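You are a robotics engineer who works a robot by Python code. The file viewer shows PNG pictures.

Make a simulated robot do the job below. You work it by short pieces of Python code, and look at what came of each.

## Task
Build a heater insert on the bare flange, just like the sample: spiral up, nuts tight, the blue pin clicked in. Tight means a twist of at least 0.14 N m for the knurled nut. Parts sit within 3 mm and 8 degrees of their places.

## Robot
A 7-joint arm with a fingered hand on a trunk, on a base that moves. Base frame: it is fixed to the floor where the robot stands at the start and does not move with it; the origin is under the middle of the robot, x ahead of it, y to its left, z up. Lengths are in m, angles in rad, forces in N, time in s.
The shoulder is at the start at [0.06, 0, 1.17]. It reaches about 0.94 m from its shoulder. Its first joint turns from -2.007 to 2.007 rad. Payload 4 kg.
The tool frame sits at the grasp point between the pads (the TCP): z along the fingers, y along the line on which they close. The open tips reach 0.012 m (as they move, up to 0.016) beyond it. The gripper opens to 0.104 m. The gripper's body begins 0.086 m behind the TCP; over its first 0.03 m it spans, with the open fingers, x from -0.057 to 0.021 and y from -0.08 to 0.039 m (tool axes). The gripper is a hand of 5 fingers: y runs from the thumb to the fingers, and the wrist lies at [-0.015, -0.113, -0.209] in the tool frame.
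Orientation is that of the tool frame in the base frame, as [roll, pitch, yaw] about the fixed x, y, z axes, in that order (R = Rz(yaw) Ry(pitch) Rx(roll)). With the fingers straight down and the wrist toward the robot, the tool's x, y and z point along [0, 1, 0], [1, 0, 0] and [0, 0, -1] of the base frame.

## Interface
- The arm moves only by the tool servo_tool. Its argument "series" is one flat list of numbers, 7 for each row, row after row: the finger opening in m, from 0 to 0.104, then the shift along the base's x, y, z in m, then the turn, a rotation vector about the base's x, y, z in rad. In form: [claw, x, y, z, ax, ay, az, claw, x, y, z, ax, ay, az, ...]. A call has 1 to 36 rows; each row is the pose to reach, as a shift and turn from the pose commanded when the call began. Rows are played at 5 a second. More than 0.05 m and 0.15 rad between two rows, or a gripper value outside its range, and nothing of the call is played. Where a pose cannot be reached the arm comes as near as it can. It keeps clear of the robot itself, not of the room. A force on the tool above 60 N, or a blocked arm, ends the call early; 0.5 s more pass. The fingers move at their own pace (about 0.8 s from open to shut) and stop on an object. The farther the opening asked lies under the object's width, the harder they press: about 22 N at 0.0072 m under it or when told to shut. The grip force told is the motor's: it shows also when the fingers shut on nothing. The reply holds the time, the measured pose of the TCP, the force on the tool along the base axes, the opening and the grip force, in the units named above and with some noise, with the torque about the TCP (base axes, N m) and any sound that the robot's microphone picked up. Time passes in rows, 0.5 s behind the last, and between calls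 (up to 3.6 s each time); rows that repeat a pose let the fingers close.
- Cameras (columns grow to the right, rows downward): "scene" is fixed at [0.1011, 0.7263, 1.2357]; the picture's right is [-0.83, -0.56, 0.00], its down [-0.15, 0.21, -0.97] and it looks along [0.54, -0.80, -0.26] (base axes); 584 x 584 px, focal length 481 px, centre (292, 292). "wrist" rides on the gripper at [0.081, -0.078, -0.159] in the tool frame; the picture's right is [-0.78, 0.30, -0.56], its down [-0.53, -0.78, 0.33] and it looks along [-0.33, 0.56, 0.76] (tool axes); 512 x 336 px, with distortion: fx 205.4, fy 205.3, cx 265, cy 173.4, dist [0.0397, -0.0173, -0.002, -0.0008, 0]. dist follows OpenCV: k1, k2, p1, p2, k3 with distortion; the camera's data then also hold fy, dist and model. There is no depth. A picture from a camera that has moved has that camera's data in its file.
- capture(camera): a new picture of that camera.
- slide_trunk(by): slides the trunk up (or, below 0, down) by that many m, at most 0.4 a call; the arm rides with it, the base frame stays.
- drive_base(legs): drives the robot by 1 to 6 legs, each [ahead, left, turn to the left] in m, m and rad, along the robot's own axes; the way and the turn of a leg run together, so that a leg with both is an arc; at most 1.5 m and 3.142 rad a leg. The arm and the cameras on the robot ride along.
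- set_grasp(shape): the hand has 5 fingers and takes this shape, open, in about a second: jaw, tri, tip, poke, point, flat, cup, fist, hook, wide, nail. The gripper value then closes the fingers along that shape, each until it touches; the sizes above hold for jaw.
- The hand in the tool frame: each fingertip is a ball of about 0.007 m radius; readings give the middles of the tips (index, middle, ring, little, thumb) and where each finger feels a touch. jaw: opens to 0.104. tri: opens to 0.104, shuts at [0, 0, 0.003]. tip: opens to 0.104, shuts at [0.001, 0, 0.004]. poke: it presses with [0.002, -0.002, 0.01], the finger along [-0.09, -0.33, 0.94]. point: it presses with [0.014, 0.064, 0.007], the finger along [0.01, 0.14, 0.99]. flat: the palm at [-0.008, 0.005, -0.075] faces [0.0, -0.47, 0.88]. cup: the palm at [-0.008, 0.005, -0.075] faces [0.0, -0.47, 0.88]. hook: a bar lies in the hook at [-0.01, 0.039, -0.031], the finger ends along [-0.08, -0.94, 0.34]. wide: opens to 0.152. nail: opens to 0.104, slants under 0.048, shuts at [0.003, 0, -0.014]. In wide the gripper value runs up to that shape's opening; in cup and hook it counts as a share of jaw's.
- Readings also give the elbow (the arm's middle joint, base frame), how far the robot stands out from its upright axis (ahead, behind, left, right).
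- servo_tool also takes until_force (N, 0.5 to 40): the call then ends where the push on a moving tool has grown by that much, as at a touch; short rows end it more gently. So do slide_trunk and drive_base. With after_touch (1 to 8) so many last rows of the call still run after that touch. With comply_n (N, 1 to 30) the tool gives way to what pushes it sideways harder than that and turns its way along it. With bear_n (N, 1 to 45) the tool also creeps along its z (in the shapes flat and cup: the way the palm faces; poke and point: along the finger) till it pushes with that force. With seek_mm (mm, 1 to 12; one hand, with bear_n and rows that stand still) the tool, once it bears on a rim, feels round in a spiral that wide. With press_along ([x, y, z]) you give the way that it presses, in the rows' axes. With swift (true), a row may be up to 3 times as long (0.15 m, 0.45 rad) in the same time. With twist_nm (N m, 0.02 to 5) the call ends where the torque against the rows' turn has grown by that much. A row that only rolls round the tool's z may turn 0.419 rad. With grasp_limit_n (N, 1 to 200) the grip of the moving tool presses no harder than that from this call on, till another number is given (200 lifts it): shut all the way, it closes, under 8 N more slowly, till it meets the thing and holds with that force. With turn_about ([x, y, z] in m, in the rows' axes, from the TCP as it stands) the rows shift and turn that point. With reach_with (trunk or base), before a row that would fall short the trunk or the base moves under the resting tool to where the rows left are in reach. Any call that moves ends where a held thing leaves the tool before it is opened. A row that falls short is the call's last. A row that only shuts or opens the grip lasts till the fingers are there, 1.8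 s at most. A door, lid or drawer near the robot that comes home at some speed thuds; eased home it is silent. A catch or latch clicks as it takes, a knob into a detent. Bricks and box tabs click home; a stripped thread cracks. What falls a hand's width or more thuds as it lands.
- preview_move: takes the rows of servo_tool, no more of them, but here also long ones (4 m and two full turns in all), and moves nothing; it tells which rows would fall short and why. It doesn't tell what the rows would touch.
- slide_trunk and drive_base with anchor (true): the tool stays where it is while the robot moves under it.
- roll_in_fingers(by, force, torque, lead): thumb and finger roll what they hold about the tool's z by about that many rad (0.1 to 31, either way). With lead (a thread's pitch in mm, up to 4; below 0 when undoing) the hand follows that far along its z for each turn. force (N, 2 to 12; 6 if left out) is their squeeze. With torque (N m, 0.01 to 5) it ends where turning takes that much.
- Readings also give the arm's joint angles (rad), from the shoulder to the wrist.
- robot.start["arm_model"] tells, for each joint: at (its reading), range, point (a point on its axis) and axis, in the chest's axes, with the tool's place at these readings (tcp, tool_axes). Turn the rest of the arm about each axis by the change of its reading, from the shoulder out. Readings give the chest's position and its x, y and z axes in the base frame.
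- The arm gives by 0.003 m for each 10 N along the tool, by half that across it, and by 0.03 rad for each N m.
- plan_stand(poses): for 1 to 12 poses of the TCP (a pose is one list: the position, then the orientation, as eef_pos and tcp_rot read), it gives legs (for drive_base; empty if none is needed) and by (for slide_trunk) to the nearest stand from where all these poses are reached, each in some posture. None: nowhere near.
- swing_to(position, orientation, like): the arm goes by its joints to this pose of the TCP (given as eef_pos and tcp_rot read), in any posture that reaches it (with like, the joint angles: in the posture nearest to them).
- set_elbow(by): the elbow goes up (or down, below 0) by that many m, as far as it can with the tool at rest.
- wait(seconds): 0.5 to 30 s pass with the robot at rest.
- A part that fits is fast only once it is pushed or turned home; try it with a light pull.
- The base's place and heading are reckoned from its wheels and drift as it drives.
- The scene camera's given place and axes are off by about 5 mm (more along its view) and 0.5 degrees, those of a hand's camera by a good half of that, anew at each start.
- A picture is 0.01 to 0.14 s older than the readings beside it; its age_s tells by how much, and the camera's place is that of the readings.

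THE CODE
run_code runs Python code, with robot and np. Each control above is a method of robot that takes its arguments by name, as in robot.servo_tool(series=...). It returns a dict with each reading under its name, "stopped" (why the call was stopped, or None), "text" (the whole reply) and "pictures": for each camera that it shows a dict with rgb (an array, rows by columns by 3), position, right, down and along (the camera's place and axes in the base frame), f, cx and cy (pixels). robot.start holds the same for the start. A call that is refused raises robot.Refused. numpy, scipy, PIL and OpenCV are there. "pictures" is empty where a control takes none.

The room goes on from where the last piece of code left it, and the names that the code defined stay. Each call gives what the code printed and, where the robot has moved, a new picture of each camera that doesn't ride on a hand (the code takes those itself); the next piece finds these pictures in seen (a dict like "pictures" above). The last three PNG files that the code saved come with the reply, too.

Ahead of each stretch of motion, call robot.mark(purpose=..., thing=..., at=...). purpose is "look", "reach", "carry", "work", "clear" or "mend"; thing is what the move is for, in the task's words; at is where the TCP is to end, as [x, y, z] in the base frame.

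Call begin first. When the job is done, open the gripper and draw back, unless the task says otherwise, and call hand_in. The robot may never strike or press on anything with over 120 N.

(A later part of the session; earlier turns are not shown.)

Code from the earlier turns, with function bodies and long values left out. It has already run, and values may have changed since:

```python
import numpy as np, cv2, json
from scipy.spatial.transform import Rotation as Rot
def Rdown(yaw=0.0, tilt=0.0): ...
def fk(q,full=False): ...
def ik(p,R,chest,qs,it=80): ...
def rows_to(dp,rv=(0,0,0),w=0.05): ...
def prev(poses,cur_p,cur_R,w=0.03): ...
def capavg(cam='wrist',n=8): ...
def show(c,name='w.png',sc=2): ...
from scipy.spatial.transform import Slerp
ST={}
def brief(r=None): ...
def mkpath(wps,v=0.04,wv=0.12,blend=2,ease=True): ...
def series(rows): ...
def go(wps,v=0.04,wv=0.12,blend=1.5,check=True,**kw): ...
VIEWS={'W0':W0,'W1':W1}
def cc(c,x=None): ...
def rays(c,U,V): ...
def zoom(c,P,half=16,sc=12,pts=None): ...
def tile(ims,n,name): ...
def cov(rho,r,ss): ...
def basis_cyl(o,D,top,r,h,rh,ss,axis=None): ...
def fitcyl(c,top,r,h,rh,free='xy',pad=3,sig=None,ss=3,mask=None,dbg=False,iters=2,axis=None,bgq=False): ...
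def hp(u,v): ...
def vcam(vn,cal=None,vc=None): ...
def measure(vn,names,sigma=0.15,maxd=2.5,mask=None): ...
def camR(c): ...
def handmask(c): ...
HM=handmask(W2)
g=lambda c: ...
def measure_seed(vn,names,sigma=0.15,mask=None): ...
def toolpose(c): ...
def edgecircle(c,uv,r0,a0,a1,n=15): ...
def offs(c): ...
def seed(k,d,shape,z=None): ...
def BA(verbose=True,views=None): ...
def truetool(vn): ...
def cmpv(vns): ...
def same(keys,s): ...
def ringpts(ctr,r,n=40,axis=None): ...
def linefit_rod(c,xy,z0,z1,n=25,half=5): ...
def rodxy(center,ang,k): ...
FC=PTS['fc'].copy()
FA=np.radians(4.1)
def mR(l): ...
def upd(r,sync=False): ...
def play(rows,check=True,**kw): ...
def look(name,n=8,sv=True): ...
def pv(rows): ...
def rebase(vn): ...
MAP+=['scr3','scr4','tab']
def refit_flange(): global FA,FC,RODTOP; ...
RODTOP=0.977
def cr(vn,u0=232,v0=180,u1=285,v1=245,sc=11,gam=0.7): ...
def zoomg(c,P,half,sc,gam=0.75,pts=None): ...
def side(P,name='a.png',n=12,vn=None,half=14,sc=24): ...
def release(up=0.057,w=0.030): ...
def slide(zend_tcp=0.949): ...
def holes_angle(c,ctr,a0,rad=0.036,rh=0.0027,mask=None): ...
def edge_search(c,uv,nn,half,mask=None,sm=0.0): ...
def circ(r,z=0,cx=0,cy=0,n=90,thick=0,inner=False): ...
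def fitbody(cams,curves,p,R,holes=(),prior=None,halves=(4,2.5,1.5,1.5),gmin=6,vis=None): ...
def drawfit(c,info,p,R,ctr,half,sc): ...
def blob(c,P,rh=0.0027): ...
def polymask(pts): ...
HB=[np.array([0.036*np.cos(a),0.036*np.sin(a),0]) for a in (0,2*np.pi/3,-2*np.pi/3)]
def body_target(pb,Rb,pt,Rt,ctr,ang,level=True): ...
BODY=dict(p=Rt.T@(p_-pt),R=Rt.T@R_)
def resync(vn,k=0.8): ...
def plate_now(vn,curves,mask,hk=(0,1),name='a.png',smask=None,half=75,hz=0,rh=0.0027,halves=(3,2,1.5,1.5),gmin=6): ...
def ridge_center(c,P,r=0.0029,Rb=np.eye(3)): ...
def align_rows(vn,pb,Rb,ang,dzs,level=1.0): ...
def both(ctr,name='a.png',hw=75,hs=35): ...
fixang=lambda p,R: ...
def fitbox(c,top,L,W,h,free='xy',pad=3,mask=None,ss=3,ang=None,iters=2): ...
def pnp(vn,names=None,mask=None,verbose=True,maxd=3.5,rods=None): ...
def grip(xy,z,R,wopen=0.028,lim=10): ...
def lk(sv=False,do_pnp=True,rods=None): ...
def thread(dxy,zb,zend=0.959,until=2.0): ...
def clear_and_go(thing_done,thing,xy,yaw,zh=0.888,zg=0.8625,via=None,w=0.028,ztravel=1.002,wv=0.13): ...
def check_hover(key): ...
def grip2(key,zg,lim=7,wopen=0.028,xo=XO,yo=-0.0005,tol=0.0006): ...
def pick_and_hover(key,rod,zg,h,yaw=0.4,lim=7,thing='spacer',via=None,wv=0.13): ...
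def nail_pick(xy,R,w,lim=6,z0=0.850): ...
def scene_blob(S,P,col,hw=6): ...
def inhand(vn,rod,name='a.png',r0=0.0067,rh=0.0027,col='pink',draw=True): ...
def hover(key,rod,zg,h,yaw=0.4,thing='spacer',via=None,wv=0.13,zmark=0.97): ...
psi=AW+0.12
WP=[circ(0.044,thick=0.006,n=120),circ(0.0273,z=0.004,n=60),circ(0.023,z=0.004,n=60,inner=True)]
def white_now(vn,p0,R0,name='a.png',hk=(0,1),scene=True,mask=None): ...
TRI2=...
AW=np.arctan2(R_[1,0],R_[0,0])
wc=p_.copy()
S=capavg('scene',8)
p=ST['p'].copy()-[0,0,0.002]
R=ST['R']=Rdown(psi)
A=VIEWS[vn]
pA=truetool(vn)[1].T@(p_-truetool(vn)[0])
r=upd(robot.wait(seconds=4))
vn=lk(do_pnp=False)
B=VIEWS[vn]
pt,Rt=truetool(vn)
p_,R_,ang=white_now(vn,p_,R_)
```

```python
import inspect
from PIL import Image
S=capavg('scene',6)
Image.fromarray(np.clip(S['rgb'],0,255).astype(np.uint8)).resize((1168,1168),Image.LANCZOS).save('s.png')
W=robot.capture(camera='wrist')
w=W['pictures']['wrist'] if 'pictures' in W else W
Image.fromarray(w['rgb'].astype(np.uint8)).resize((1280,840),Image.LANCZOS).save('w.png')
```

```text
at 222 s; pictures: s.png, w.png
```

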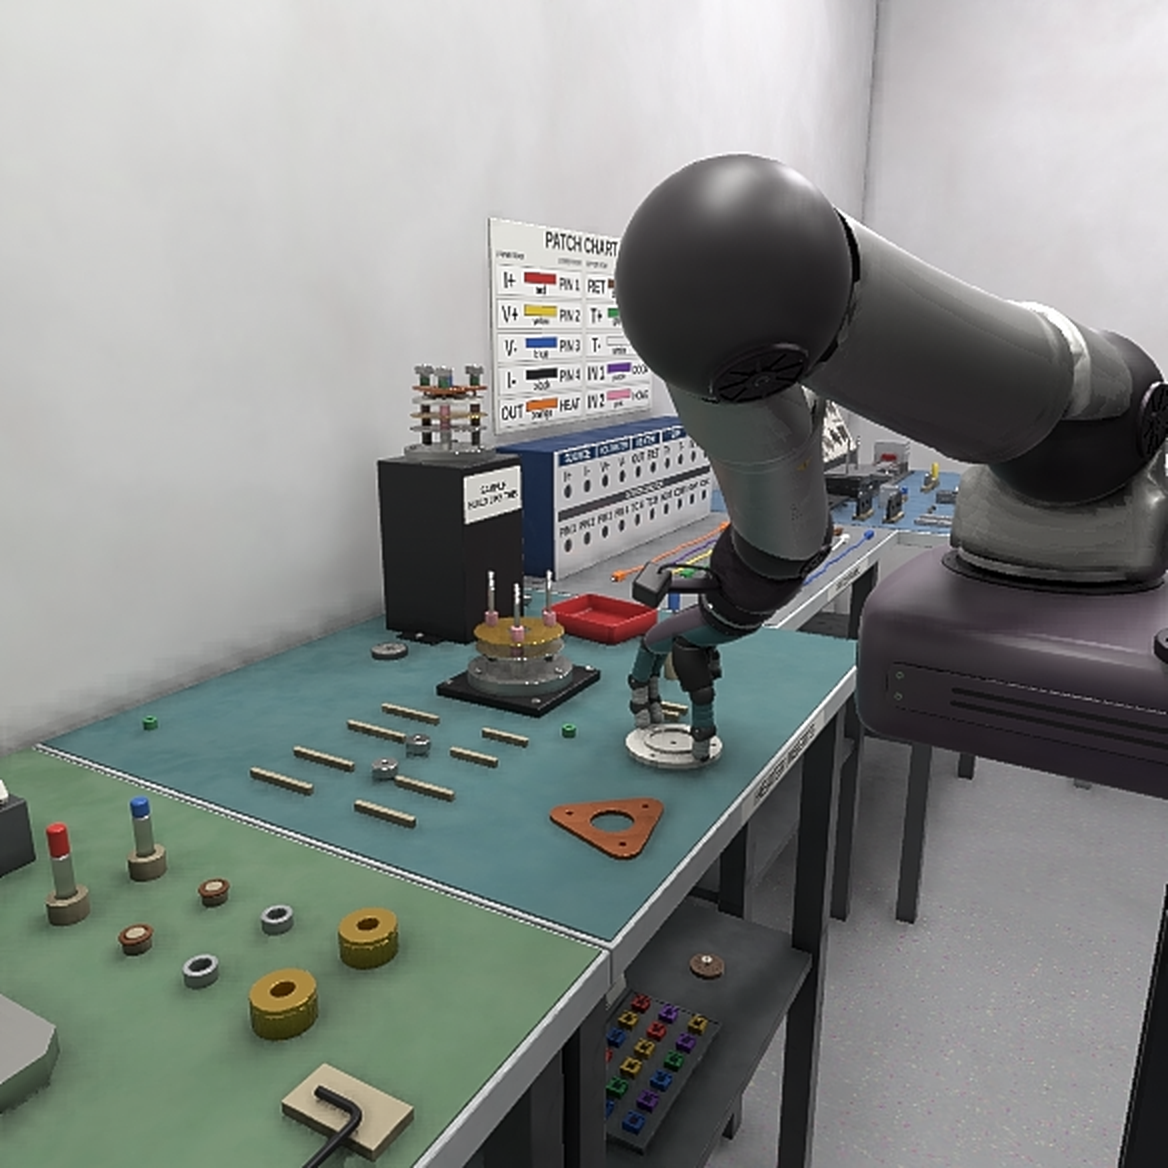

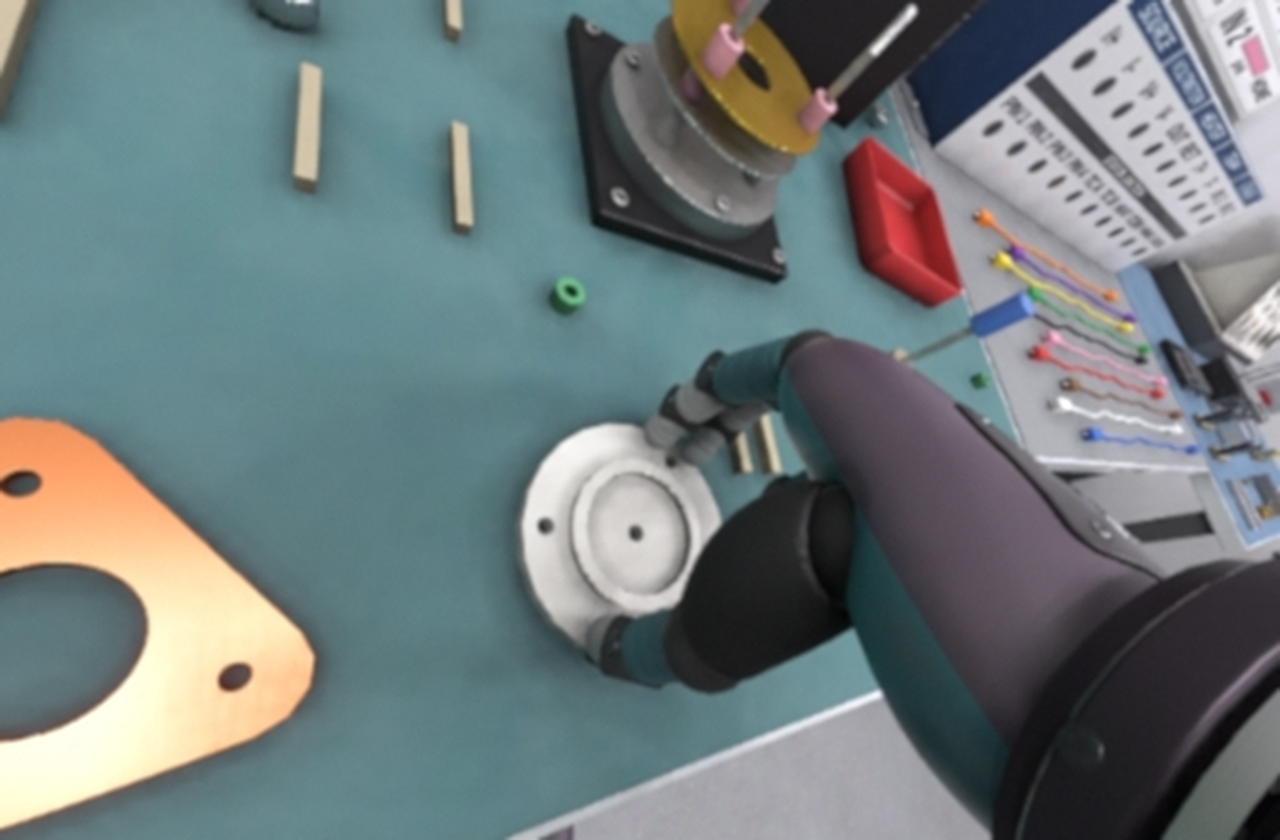

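```python
pt,Rt=truetool(vn)
tips=np.array(ST['r']['fingertips'])
for k in range(3):
    h=Rt.T@(p_+R_@HB[k]-pt);print(k,(h*1e3).round(1),[round(float(np.linalg.norm(h[:2]-tips[j][:2])*1e3),1) for j in (0,1,4)])
tp,tR,D=body_target(p_,R_,pt,Rt,np.r_[FC[:2],RODTOP+0.008+0.006],FA,level=False)
tp_=ST['p']+(tp-pt);tR_=D@ST['R']
print(tp_,np.arctan2(tR_[1,1],tR_[0,1]))
p0=ST['p'].copy()
Rm=Slerp([0,1],Rot.from_matrix([ST['R'],tR_]))
rows=mkpath([(p0+[0.004,0,0.03],None,0.0,0.012),(np.r_[p0[:2]+0.25*(tp_[:2]-p0[:2]),0.975],Rm(0.3).as_matrix(),0.0,0.02),(np.r_[p0[:2]+0.55*(tp_[:2]-p0[:2]),tp_[2]+0.006],Rm(0.65).as_matrix(),0.0,0.02),(tp_+[0,0,0.002],tR_,0.0,0.016),(tp_,tR_,0.0,0.004)],v=0.02,wv=0.06,blend=3)
pv(rows)
for r in rows: print(r[0].round(4), round(float(np.linalg.norm(r[0][:2]-FC[:2])),3))
```

```text
0 [-3.5 36.9 11.1] [13.1, 8.3, 75.7]
1 [ 32.9 -13.7  10.6] [59.0, 70.6, 43.2]
2 [-29.1 -20.   11.2] [71.4, 67.0, 32.8]
[ 0.7061 -0.055   1.0031] 0.1727194404480974
21 every row is in reach
fingertips at the last pose, as now bent (base frame): [[0.746, -0.039, 0.998], [0.752, -0.056, 0.997], [0.707, -0.08, 1.067], [0.708, -0.092, 1.072], [0.669, -0.062, 0.998]]
[ 0.488  -0.0021  0.8749] 0.225
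[ 0.4888 -0.0021  0.8806] 0.225
[ 0.4905 -0.0022  0.89  ] 0.223
[ 0.4952 -0.0032  0.9029] 0.218
[ 0.5026 -0.005   0.9172] 0.21
[ 0.5128 -0.0076  0.9327] 0.2
[ 0.5239 -0.0105  0.9486] 0.188
[ 0.5359 -0.0136  0.9634] 0.176
[ 0.5497 -0.0171  0.9761] 0.162
[ 0.5652 -0.0209  0.9867] 0.146
[ 0.5821 -0.025   0.9957] 0.128
[ 0.5987 -0.029   1.0026] 0.111
[ 0.6149 -0.0329  1.0067] 0.095
[ 0.6305 -0.0367  1.0081] 0.079
[ 0.6457 -0.0404  1.0076] 0.063
[ 0.661  -0.0441  1.0069] 0.047
[ 0.6762 -0.0478  1.0063] 0.032
[ 0.6902 -0.0511  1.0055] 0.017
[ 0.6999 -0.0535  1.0045] 0.007
[ 0.7051 -0.0547  1.0037] 0.002
[ 0.7061 -0.055   1.0031] 0.001
at 222 s; pictures: scene
```

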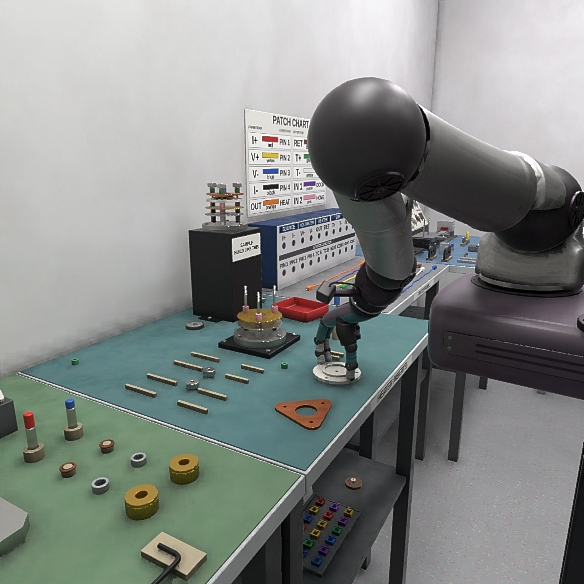

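```python
BODY.update(p=Rt.T@(p_-pt),R=Rt.T@R_)
for k in ('wc','wh1','wh2','wh3'):
    if k in MAP: MAP.remove(k)
robot.mark(purpose='carry',thing='white ceramic plate',at=[float(FC[0]),float(FC[1]),0.948])
r=play(rows+[rows[-1]])
print(r['fingertips'],r['touch'])
vn=lk(sv=True,do_pnp=False)
print(MAP)
```

```text
t 227.2 p [0.7075, -0.0543, 1.0021] yaw 0.174 z [ 0.0035  0.0006 -1.    ] F [-0.2, 0.2, -1.5] T [-0.02, 0.03, 0.0] w 0.0731 g 21.9 stop None ['touch: [[0.008, 0.0441, 0.0109], [-0.0054, 0.0441, 0.0113], -, -, [-0.0065, -0.042, 0.0124]]', "joints allow a turn about the tool's z of: [3.665, -2.269]"]
   read-cmd [ 1.4  0.7 -1. ] q [-0.658, 1.011, -1.248, 1.883, 1.817, 1.009, -1.559] chest z 1.1724
[[0.0091, 0.0403, 0.0039], [-0.0083, 0.0437, 0.0046], [-0.0249, -0.0048, -0.0661], [-0.0375, -0.0058, -0.0698], [-0.0022, -0.0388, 0.0043]] [[0.008, 0.0441, 0.0109], [-0.0054, 0.0441, 0.0113], None, None, [-0.0065, -0.042, 0.0124]]
['green1', 'green2', 'greenA', 'heater', 'pin', 'scr1', 'scr2', 'nut1', 'scr3', 'tab']
at 227 s; pictures: scene, w.png
```

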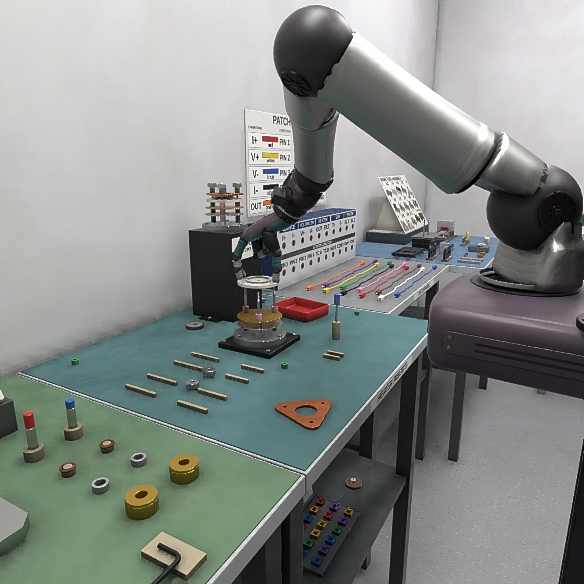

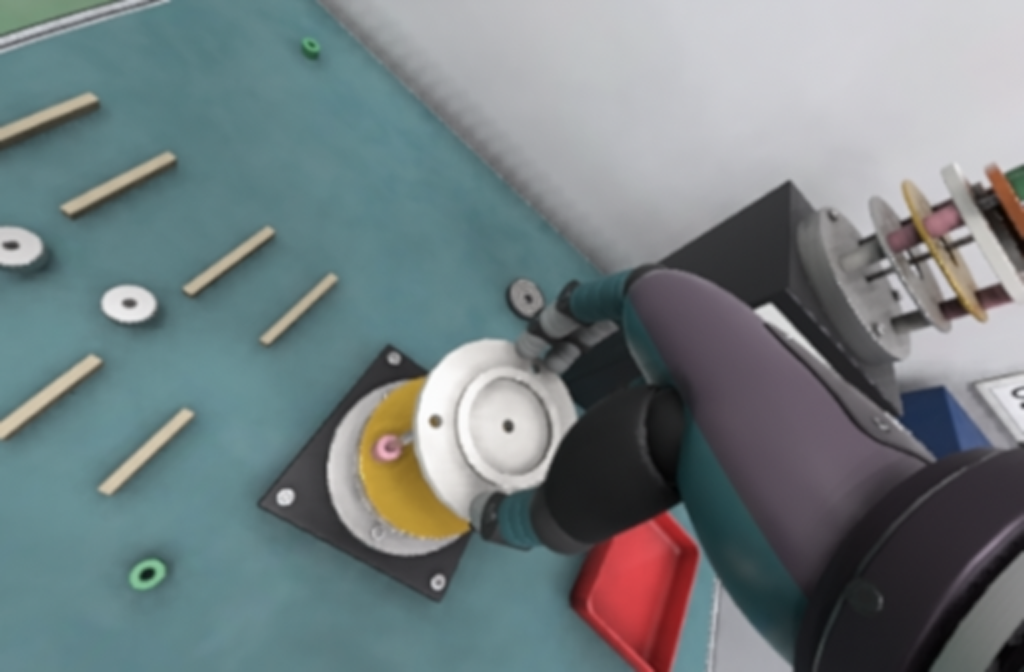

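```python
obs=pnp(vn,mask=TRI2)
pt,Rt=truetool(vn)
p_,R_,ang=white_now(vn,pt+Rt@BODY['p'],Rt@BODY['R'])
print(BODY['p']*1e3, np.degrees(ang))
```

```text
W72 n 11 med 0.10 bad ['nut1'] rods [] true [ 0.708  -0.0545  1.0023] -read [ 0.5 -0.2  0.2] -cmd [ 1.9  0.5 -0.8] [ 2.1 -4.2  2.1]
W72 [ 0.7094 -0.0541  0.991 ] normal [-0.0075 -0.0005  1.    ] turn needed -0.41 deg tool [ 0.1  1.4 11.4] to centre [-2.22 -0.19]
    [(51, 0.03, 0.15), (25, -0.47, 0.22), (47, -0.16, 0.21)] [array([-0.42,  0.31]), array([0.15, 0.  ]), array([ 0.01, -0.16])]
[ 0.0893  1.081  10.9638] 4.251093634146522
at 227 s; pictures: a.png
```

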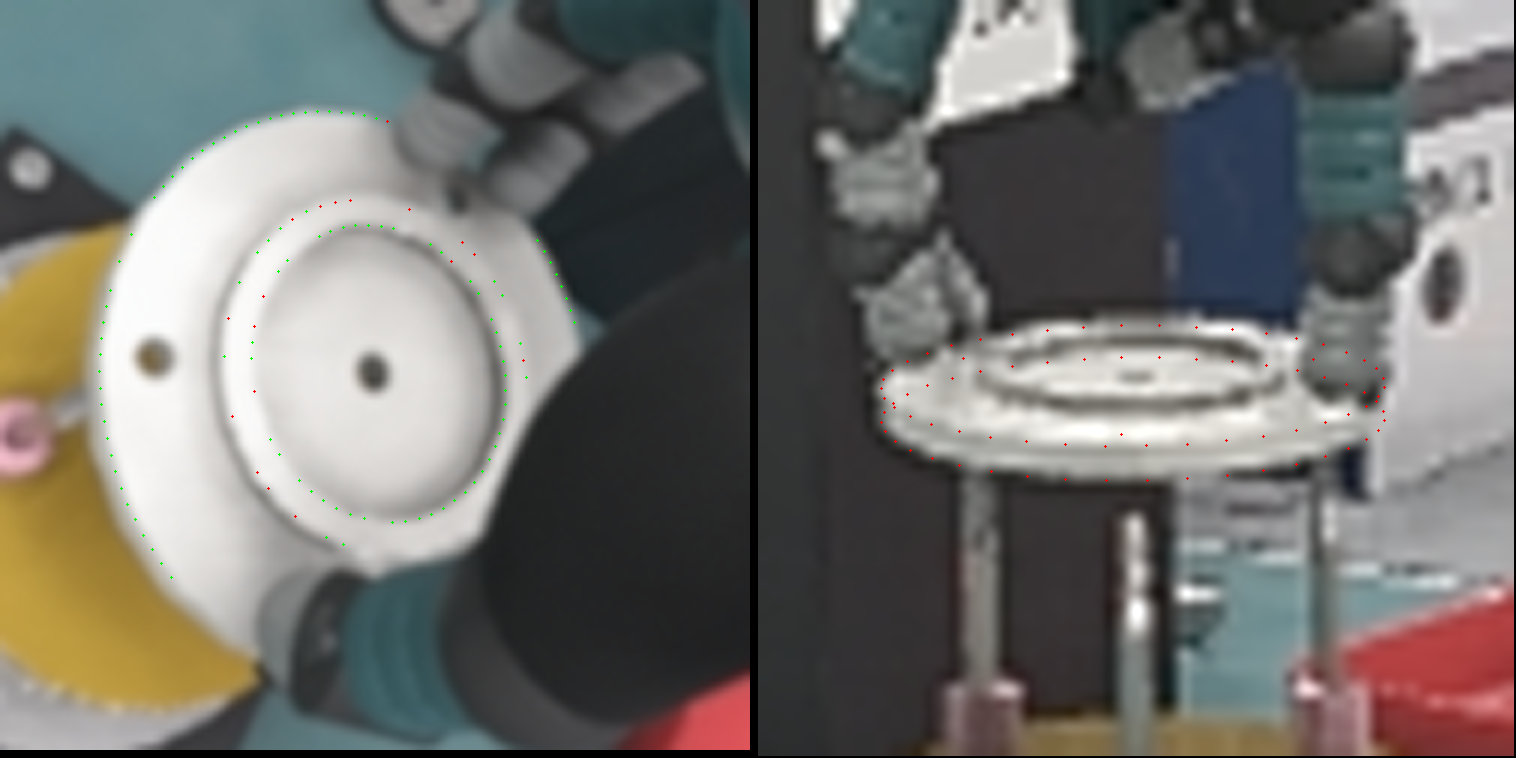

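```python
p_,R_,ang=white_now(vn,p_,R_,hk=(1,))
resync(vn)
rows=align_rows(vn,p_,R_,ang,[-0.002,-0.004,-0.005,-0.005],level=0.6)
r=play(rows,until_force=2.5)
vn=lk(do_pnp=False);pnp(vn,mask=TRI2);pt,Rt=truetool(vn)
p_,R_,ang=white_now(vn,pt+Rt@BODY['p'],Rt@BODY['R'],hk=(1,))
```

```text
W72 [ 0.7093 -0.0542  0.991 ] normal [-0.0052 -0.0007  1.    ] turn needed -0.36 deg tool [ 0.1  1.3 11.3] to centre [-2.16 -0.19]
    [(48, -0.0, 0.15), (24, -0.47, 0.2), (48, -0.17, 0.17)] [array([0.16, 0.  ]), array([-0.  , -0.12])]
t 228.4 p [0.7071, -0.0546, 0.9972] yaw 0.174 z [ 0.0037 -0.0004 -1.    ] F [-0.6, -0.6, -2.1] T [-0.01, -0.01, 0.0] w 0.0731 g 21.9 stop None ['touch: [[0.0078, 0.0437, 0.0115], [-0.0059, 0.0447, 0.0119], -, -, [-0.0055, -0.0423, 0.0123]]', "joints allow a turn about the tool's z of: [3.665, -2.269]"]
   read-cmd [ 1.6  0.2 -0.3] q [-0.653, 1.014, -1.237, 1.892, 1.831, 1.005, -1.576] chest z 1.1724
W73 n 11 med 0.11 bad ['nut1'] rods [] true [ 0.7059 -0.055   0.9968] -read [-1.2 -0.4 -0.4] -cmd [ 0.4 -0.3 -0.7] [ 2.1 -6.9  8. ]
W73 [ 0.7072 -0.0547  0.9854] normal [-0.0035  0.0023  1.    ] turn needed -0.37 deg tool [ 0.1  1.4 11.4] to centre [-0.09  0.33]
    [(45, 0.01, 0.15), (25, -0.35, 0.19), (48, -0.17, 0.2)] [array([0.11, 0.  ]), array([-0.14, -0.1 ])]
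at 228 s; pictures: scene, a.png
```

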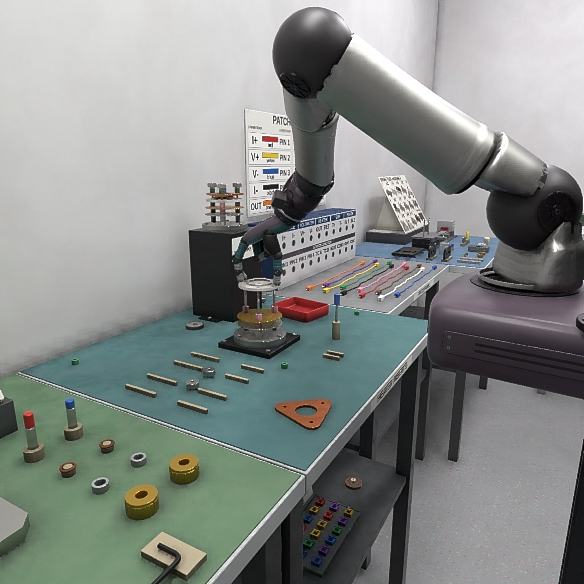

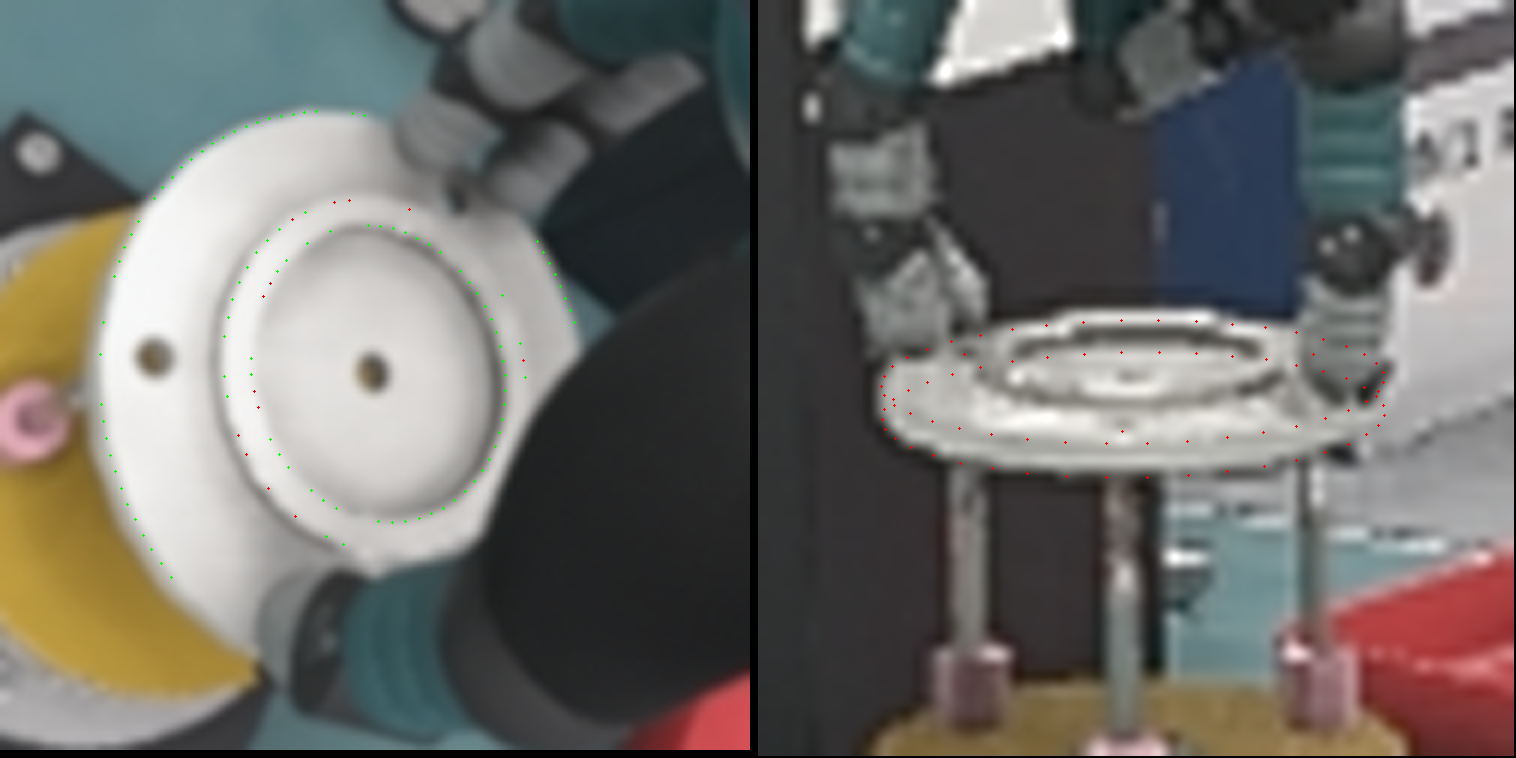

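```python
rows=align_rows(vn,p_,R_,ang,[-0.0008,-0.0018,-0.003,-0.0045,-0.006,-0.008,-0.010],level=0.3)
r=play(rows,until_force=2.5)
if r['stopped']: ST['p'][:2]=rows[-1][0][:2]
print(r['fingertips'])
vn=lk(do_pnp=False);pnp(vn,mask=TRI2);pt,Rt=truetool(vn)
p_,R_,ang=white_now(vn,pt+Rt@BODY['p'],Rt@BODY['R'],hk=())
```

```text
t 230.4 p [0.7039, -0.054, 0.9887] yaw 0.165 z [ 0.0016  0.0003 -1.    ] F [-0.2, -0.6, 0.2] T [0.04, 0.02, 0.01] w 0.0205 g 21.5 stop stopped in row 7: the held thing left the tool; the commanded pose is now the measured one ["joints allow a turn about the tool's z of: [3.665, -2.269]", 'stopped in row 7: the held thing left the tool; the commanded pose is now the measured one']
   read-cmd [0. 0. 0.] q [-0.651, 1.025, -1.22, 1.899, 1.854, 0.991, -1.587] chest z 1.1724
[[0.0076, 0.0075, 0.0007], [-0.0095, 0.0124, -0.0009], [-0.0252, -0.0044, -0.0647], [-0.0371, -0.0066, -0.071], [0.0017, 0.0007, -0.0039]]
W74 n 10 med 0.10 bad ['nut1'] rods [] true [ 0.7049 -0.0543  0.9885] -read [ 1.  -0.3 -0.2] -cmd [-0.5  0.2 -0.2] [ 0.1 -6.1  5.8]
W74 [ 0.7035 -0.0519  0.9817] normal [-0.0197  0.0857  0.9961] turn needed -29.73 deg tool [ 2.6 -1.   6.8] to centre [ 3.67 -2.48]
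    [(5, 0.03, 0.16), (6, 0.03, 0.24), (18, -0.01, 0.4)] [array([-2.41,  3.92])]
at 231 s; pictures: scene, a.png
```

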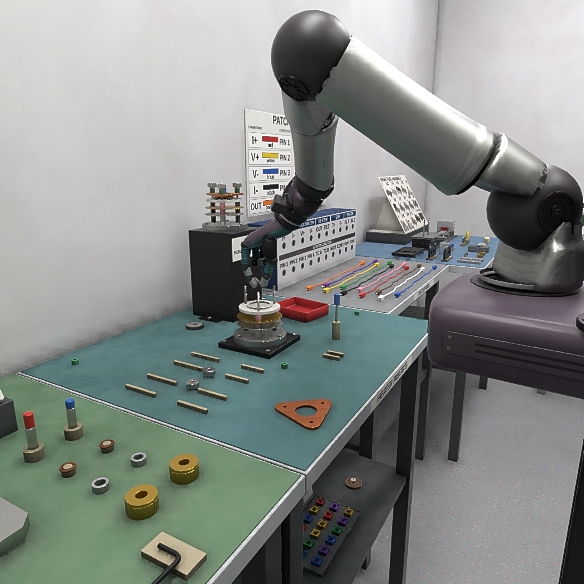

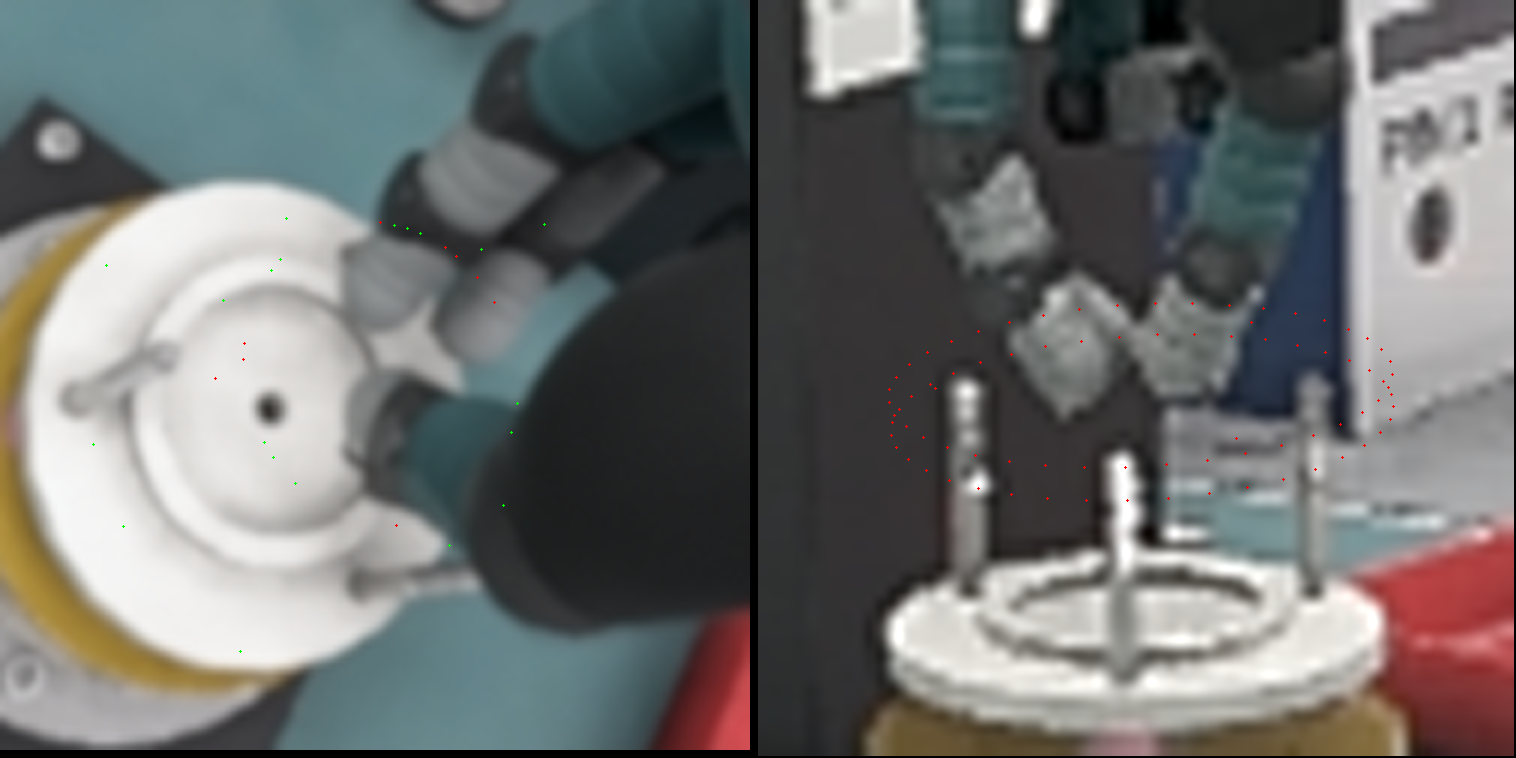

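```python
print(r['text'])
p_,R_,ang=white_now(vn,np.r_[FC[:2],0.936],Rot.from_euler('z',FA).as_matrix(),hk=(),mask=HM)
```

```text
time_s: 230.4
eef_pos: [0.7039, -0.054, 0.9887]
tcp_rot: [3.14, 0.0, 1.736]
wrist_force: [-0.2, -0.6, 0.2]
wrist_torque: [0.04, 0.02, 0.01]
gripper_width: 0.0205
grasp_force: 21.5
shape: tri
fingertips: [[0.0076, 0.0075, 0.0007], [-0.0095, 0.0124, -0.0009], [-0.0252, -0.0044, -0.0647], [-0.0371, -0.0066, -0.071], [0.0017, 0.0007, -0.0039]]
joint angles: [-0.651, 1.025, -1.22, 1.899, 1.854, 0.991, -1.587]
elbow: [0.4349, 0.1801, 1.3541]
joints allow a turn about the tool's z of: [3.665, -2.269]
trunk travel left (down, up): [-0.752, 0.238]
robot x, y, heading: [0.1359, -0.0012, 0.004]
stands out: [0.626, 0.276, 0.276, 0.276]
chest position: [0.1371, -0.0003, 1.1724]
chest axes: [[1.0, 0.0003, -0.0016], [-0.0003, 1.0, -0.001], [0.0016, 0.001, 1.0]]
stopped in row 7: the held thing left the tool; the commanded pose is now the measured one
W74 [ 0.6878 -0.0402  0.9825] normal [-0.0071  0.0096  0.9999] turn needed -57.13 deg tool [ 16.6 -14.5   6. ] to centre [ 19.34 -14.1 ]
    [(8, -0.02, 0.42), (3, -0.12, 0.24), (15, -0.05, 0.21)] [array([-0.02, -0.01])]
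at 231 s; pictures: a.png
```

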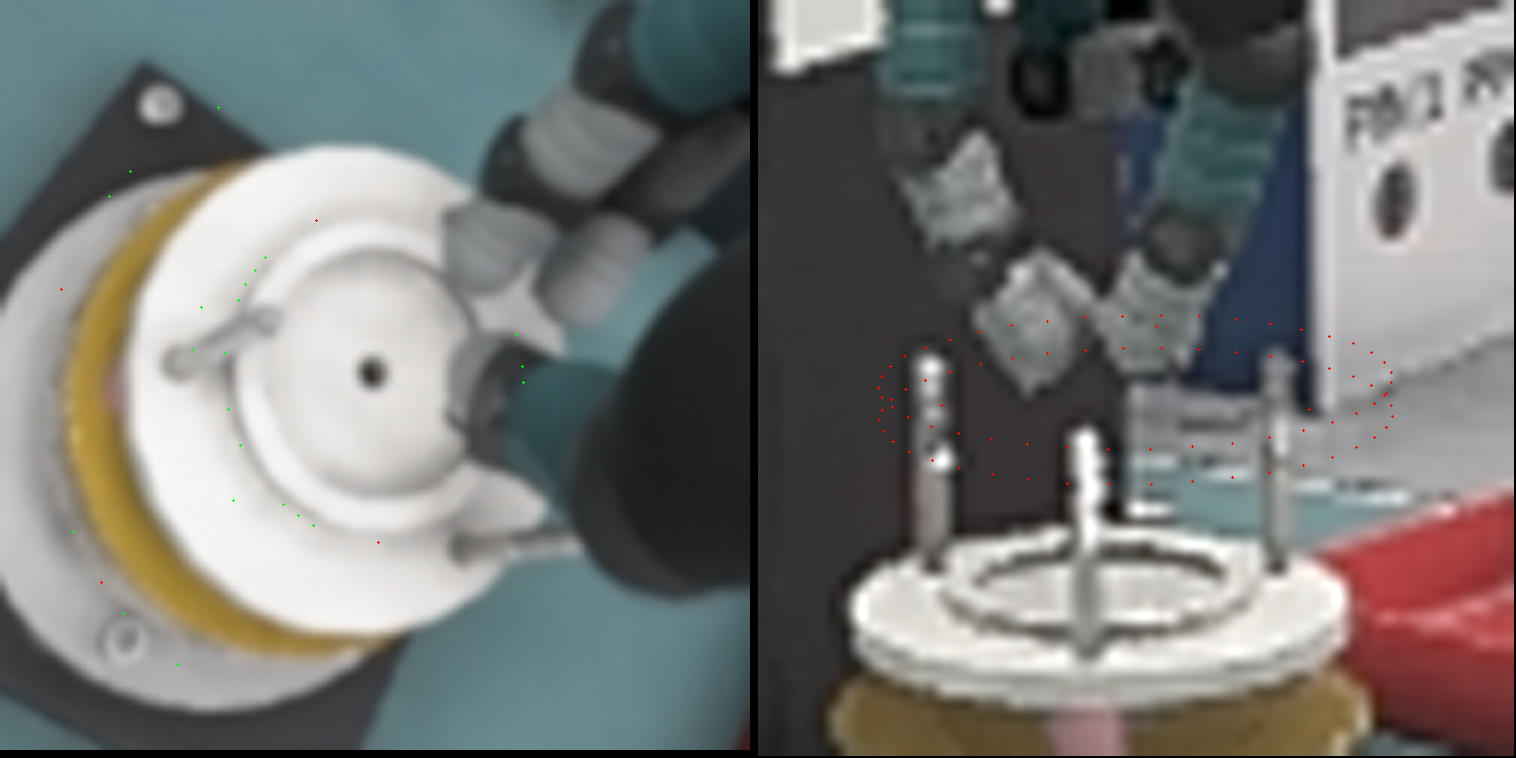

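```python
c=vcam(vn);cs=cc(VIEWS[vn]['S'])
R0=Rot.from_euler('z',FA).as_matrix();p0=np.r_[FC[:2],0.936]
pts=np.vstack([WP[0]['P'][::2]@R0.T+p0,WP[0]['P'][::2]@R0.T+p0-[0,0,0.006],np.array([R0@b+p0 for b in HB]),WP[1]['P'][::3]@R0.T+p0,WP[2]['P'][::3]@R0.T+p0,[p0]])
tile([zoomg(c,p0,62,6,pts=pts),zoomg(cs,p0,31,12,pts=pts)],2,'a.png')
```

```text
at 231 s; pictures: a.png
```

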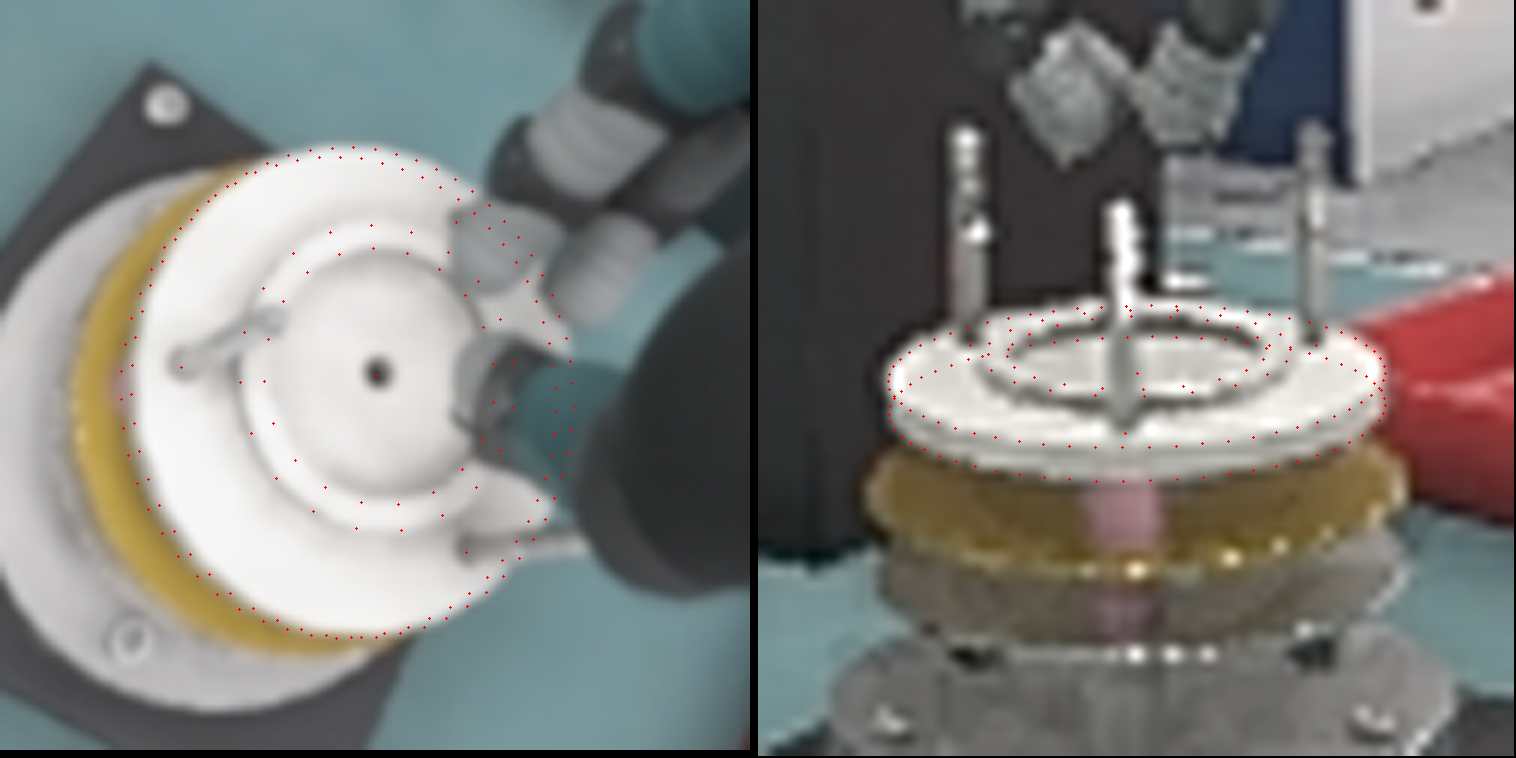

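```python
STACK=0.936
for k,c in VIEWS.items():
    if 'tp' in c and 'tips' in c:
        t=np.array(c['tips'])
        print(k,c['tp'].round(3),'yaw %.2f'%np.arctan2(c['tR'][1,1],c['tR'][0,1]),'S' in c,(t*1e3).round().astype(int).tolist())
```

```text
se [[1, 10, 4], [-8, -2, -58], [-24, -5, -66], [-36, -6, -70], [1, -11, 3]]
W6 [ 0.743 -0.052  0.94 ] yaw 0.01 False [[1, 10, 4], [-8, -2, -58], [-24, -5, -66], [-36, -6, -70], [0, -11, 4]]
W7 [ 0.82  -0.096  0.9  ] yaw -1.95 False [[0, 21, 4], [-7, -4, -47], [-24, -7, -55], [-36, -8, -62], [0, -23, 2]]
W8 [ 0.688 -0.025  1.005] yaw -0.70 False [[0, 9, 4], [-9, -2, -59], [-24, -4, -66], [-37, -5, -71], [-1, -13, 2]]
W9 [ 0.687 -0.025  0.99 ] yaw -0.70 False [[0, 9, 4], [-9, -2, -59], [-24, -4, -66], [-37, -5, -71], [1, -13, 2]]
W10 [ 0.687 -0.028  0.986] yaw -0.70 False [[0, 9, 4], [-9, -2, -59], [-24, -4, -66], [-37, -5, -71], [1, -13, 2]]
W11 [ 0.687 -0.028  0.97 ] yaw -0.70 False [[0, 9, 4], [-9, -2, -59], [-24, -4, -66], [-37, -5, -71], [0, -13, 3]]
W12 [ 0.686 -0.026  0.969] yaw -0.70 False [[0, 9, 4], [-9, -2, -59], [-24, -4, -66], [-37, -5, -71], [0, -13, 3]]
W13 [ 0.688 -0.027  0.95 ] yaw -0.70 False [[0, 9, 4], [-8, -3, -56], [-24, -4, -64], [-37, -6, -69], [0, -13, 3]]
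W14 [0.868 0.268 0.897] yaw 0.35 False [[0, 24, 4], [-9, -4, -46], [-25, -7, -55], [-35, -8, -62], [0, -24, 3]]
W15 [0.869 0.267 0.866] yaw 0.35 False [[0, 10, 4], [-9, -4, -52], [-26, -7, -60], [-36, -8, -65], [0, -13, 3]]
W16 [ 0.69  -0.087  1.002] yaw 0.40 True [[0, 10, 4], [-8, -3, -58], [-25, -4, -66], [-37, -6, -70], [2, -13, 3]]
W17 [ 0.692 -0.086  0.97 ] yaw 0.40 False [[0, 10, 4], [-8, -4, -56], [-25, -5, -64], [-37, -7, -69], [0, -15, 2]]
W18 [ 0.694 -0.086  0.949] yaw 0.40 False [[0, 10, 4], [-8, -3, -56], [-24, -5, -64], [-37, -7, -68], [0, -14, 3]]
W19 [ 0.556 -0.287  0.885] yaw 0.42 False [[0, 31, -10], [-8, -4, -48], [-25, -8, -56], [-36, -8, -62], [0, -32, -11]]
W20 [ 0.556 -0.286  0.844] yaw 0.41 False [[1, 30, -15], [-9, -4, -46], [-26, -7, -55], [-36, -8, -62], [1, -30, -15]]
W21 [ 0.555 -0.286  0.845] yaw 0.42 False [[1, 21, -13], [-9, -3, -56], [-25, -6, -64], [-36, -6, -69], [2, -24, -14]]
W22 [ 0.555 -0.286  0.876] yaw 0.41 False [[1, 21, -13], [-9, -3, -56], [-25, -6, -64], [-37, -6, -69], [2, -24, -14]]
W23 [ 0.735 -0.068  0.977] yaw -0.40 True [[1, 21, -13], [-9, -2, -59], [-25, -4, -65], [-37, -6, -71], [0, -24, -14]]
W24 [ 0.735 -0.068  0.966] yaw -0.43 True [[1, 21, -13], [-9, -2, -59], [-25, -4, -65], [-37, -6, -71], [2, -24, -14]]
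W25 [ 0.736 -0.068  0.949] yaw -0.43 True [[1, 21, -13], [-9, -2, -59], [-25, -4, -65], [-37, -6, -71], [0, -23, -14]]
W26 [ 0.735 -0.068  0.949] yaw -0.43 True [[3, 14, -15], [-9, -2, -59], [-25, -4, -65], [-37, -6, -71], [3, -18, -16]]
W27 [ 0.978 -0.046  0.889] yaw 0.00 False [[1, 21, 4], [-9, -4, -47], [-26, -7, -55], [-36, -8, -62], [0, -22, 3]]
W28 [ 0.978 -0.047  0.863] yaw 0.00 False [[1, 11, 4], [-9, -4, -52], [-25, -8, -61], [-36, -8, -66], [0, -11, 2]]
W29 [ 0.744 -0.051  0.998] yaw 0.40 True [[1, 11, 4], [-8, -2, -58], [-24, -5, -66], [-38, -5, -70], [1, -10, 3]]
W30 [ 0.742 -0.053  0.97 ] yaw 0.40 False [[1, 11, 4], [-8, -2, -58], [-24, -5, -66], [-38, -5, -70], [0, -10, 2]]
W31 [0.94  0.274 0.887] yaw 0.35 False [[0, 22, 4], [-8, -4, -49], [-24, -7, -55], [-36, -8, -62], [0, -22, 4]]
W32 [0.94  0.276 0.863] yaw 0.35 False [[1, 10, 3], [-8, -5, -54], [-25, -7, -62], [-36, -6, -67], [1, -14, 2]]
W33 [ 0.686 -0.025  0.999] yaw 0.40 True [[1, 10, 3], [-8, -3, -58], [-25, -5, -65], [-37, -6, -70], [2, -13, 3]]
W34 [ 0.689 -0.024  0.97 ] yaw 0.40 False [[1, 10, 3], [-8, -3, -58], [-25, -5, -65], [-37, -6, -70], [2, -14, 3]]
W35 [0.861 0.227 0.888] yaw 0.35 False [[1, 20, 4], [-10, -4, -47], [-26, -7, -56], [-35, -8, -62], [0, -22, 2]]
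W36 [0.861 0.227 0.863] yaw 0.35 False [[2, 5, 4], [-9, -3, -49], [-24, -7, -56], [-36, -8, -62], [0, -9, 3]]
W37 [0.879 0.182 0.888] yaw 0.10 False [[-1, 21, 4], [-10, -3, -46], [-26, -8, -55], [-36, -8, -62], [-1, -22, 3]]
W38 [0.88  0.182 0.862] yaw 0.10 False [[-1, 21, 4], [-10, -3, -46], [-26, -8, -55], [-36, -8, -62], [-1, -22, 3]]
W39 [0.879 0.182 0.862] yaw 0.10 False [[1, 10, 4], [-9, -3, -53], [-25, -7, -61], [-36, -7, -67], [0, -12, 3]]
W40 [ 0.691 -0.086  0.998] yaw 0.40 True [[1, 10, 4], [-8, -2, -59], [-24, -4, -66], [-37, -6, -71], [0, -12, 3]]
W41 [ 0.694 -0.087  0.98 ] yaw 0.40 True [[3, 10, 5], [-8, -2, -59], [-24, -4, -66], [-37, -6, -71], [0, -11, 3]]
W42 [0.901 0.15  0.871] yaw 0.80 False [[2, 30, -14], [-9, -4, -47], [-26, -7, -56], [-36, -9, -62], [1, -30, -15]]
W43 [0.902 0.148 0.877] yaw 0.80 True [[2, 21, -14], [-9, -3, -58], [-25, -4, -66], [-37, -5, -70], [1, -24, -14]]
W44 [ 0.734 -0.069  0.979] yaw -0.43 True [[2, 21, -13], [-9, -3, -58], [-25, -4, -66], [-37, -5, -70], [1, -24, -14]]
W45 [ 0.735 -0.069  0.953] yaw -0.44 True [[2, 21, -13], [-9, -3, -58], [-25, -4, -66], [-37, -5, -70], [1, -24, -14]]
W46 [0.701 0.073 0.887] yaw -1.24 False [[0, 20, 4], [-9, -4, -47], [-24, -8, -55], [-36, -8, -62], [1, -21, 3]]
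W47 [0.702 0.071 0.863] yaw -1.24 False [[0, 21, 3], [-9, -4, -47], [-24, -8, -55], [-36, -8, -62], [0, -22, 3]]
W48 [0.702 0.071 0.863] yaw -1.24 False [[1, 7, 4], [-9, -4, -50], [-25, -7, -58], [-36, -8, -65], [-1, -15, 3]]
W49 [ 0.688 -0.025  0.997] yaw 0.20 True [[1, 7, 4], [-9, -2, -59], [-25, -4, -65], [-37, -6, -71], [-1, -15, 3]]
W50 [ 0.689 -0.024  0.972] yaw 0.20 False [[1, 7, 4], [-9, -2, -59], [-25, -4, -65], [-37, -6, -71], [0, -14, 3]]
W51 [ 0.708 -0.181  0.888] yaw 0.16 False [[0, 21, 3], [-8, -4, -47], [-25, -7, -54], [-35, -8, -62], [0, -22, 3]]
W52 [ 0.711 -0.18   0.862] yaw 0.16 False [[0, 21, 3], [-8, -4, -47], [-25, -7, -54], [-35, -8, -62], [0, -22, 3]]
W53 [ 0.71  -0.18   0.862] yaw 0.16 False [[2, 10, 4], [-7, -4, -50], [-25, -7, -58], [-36, -7, -64], [0, -13, 3]]
W54 [ 0.743 -0.051  0.998] yaw 0.40 True [[1, 10, 4], [-8, -3, -59], [-26, -5, -65], [-37, -6, -71], [0, -12, 3]]
W55 [ 0.743 -0.052  0.971] yaw 0.40 False [[1, 10, 4], [-8, -3, -59], [-26, -5, -65], [-37, -6, -71], [0, -12, 3]]
W56 [ 0.46  -0.11   0.888] yaw 0.80 False [[0, 21, 4], [-9, -4, -48], [-25, -7, -56], [-36, -8, -63], [0, -22, 3]]
W57 [ 0.46  -0.111  0.863] yaw 0.80 False [[0, 21, 4], [-9, -4, -48], [-25, -7, -56], [-36, -8, -63], [0, -22, 3]]
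W58 [ 0.46  -0.111  0.863] yaw 0.80 False [[1, 9, 4], [-9, -4, -52], [-24, -7, -60], [-36, -8, -66], [0, -16, 3]]
W59 [ 0.46  -0.111  0.863] yaw 0.80 False [[1, 9, 4], [-8, -4, -53], [-25, -6, -61], [-38, -7, -67], [0, -16, 3]]
W60 [ 0.46  -0.11   0.864] yaw 0.80 False [[0, 19, 4], [-9, -4, -48], [-25, -6, -56], [-37, -8, -62], [0, -20, 3]]
W61 [ 0.459 -0.11   0.864] yaw 0.80 False [[1, 10, 4], [-9, -3, -53], [-25, -7, -60], [-36, -7, -67], [-1, -12, 4]]
W62 [ 0.693 -0.086  0.997] yaw 0.41 True [[1, 10, 4], [-8, -2, -58], [-25, -6, -66], [-37, -6, -70], [0, -12, 3]]
W63 [ 0.694 -0.089  0.972] yaw 0.41 False [[1, 10, 4], [-8, -2, -58], [-25, -6, -66], [-37, -6, -70], [0, -13, 3]]
W64 [ 0.486 -0.001  0.892] yaw -0.47 False [[10, 59, 3], [-8, 54, 4], [-24, -7, -56], [-36, -8, -62], [0, -60, 2]]
W65 [ 0.486 -0.     0.862] yaw -0.47 False [[10, 46, 4], [-8, 47, 4], [-26, -7, -59], [-36, -8, -64], [0, -50, 4]]
W66 [ 0.486 -0.001  0.87 ] yaw -0.47 True [[9, 31, 5], [-8, 31, 4], [-25, -6, -62], [-37, -8, -68], [0, -27, 3]]
W67 [ 0.488 -0.001  0.86 ] yaw -0.47 False [[9, 54, 4], [-9, 55, 4], [-25, -7, -56], [-37, -8, -63], [0, -57, 2]]
W68 [ 0.489 -0.002  0.859] yaw -0.47 False [[9, 46, 4], [-8, 55, 3], [-25, -7, -56], [-37, -8, -63], [1, -53, 3]]
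W69 [ 0.489 -0.001  0.866] yaw -0.47 False [[8, 41, 4], [-10, 44, 5], [-25, -5, -63], [-36, -8, -68], [-2, -39, 4]]
W70 [ 0.487 -0.002  0.871] yaw -0.47 True [[9, 40, 4], [-8, 44, 5], [-25, -5, -66], [-38, -6, -70], [-2, -39, 4]]
W71 [ 0.487 -0.002  0.871] yaw -0.47 True [[9, 40, 4], [-8, 44, 5], [-25, -5, -66], [-38, -6, -70], [-2, -39, 4]]
W72 [ 0.708 -0.054  1.002] yaw 0.17 True [[9, 40, 4], [-8, 44, 5], [-25, -5, -66], [-38, -6, -70], [-2, -39, 4]]
W73 [ 0.707 -0.055  0.997] yaw 0.17 True [[9, 40, 4], [-8, 44, 5], [-25, -5, -66], [-38, -6, -70], [-2, -39, 4]]
W74 [ 0.704 -0.054  0.989] yaw 0.17 True [[8, 8, 1], [-10, 12, -1], [-25, -4, -65], [-37, -7, -71], [2, 1, -4]]
at 231 s; pictures: none, as the robot has not moved
```

```python
def toolgrid(vn,x=-0.009,half=38,sc=10):
    cs=cc(VIEWS[vn]['S']);pt,Rt=truetool(vn)
    g=np.array([[x,y,z] for y in np.arange(-0.04,0.0701,0.01) for z in np.arange(-0.09,0.0101,0.01)])
    im=zoomg(cs,pt+Rt@[0,0.01,-0.04],half,sc,gam=0.55,pts=g@Rt.T+pt)
    return im
tile([toolgrid('W29'),toolgrid('W44'),toolgrid('W72'),toolgrid('W43')],2,'a.png')
```

```text
at 231 s; pictures: a.png
```

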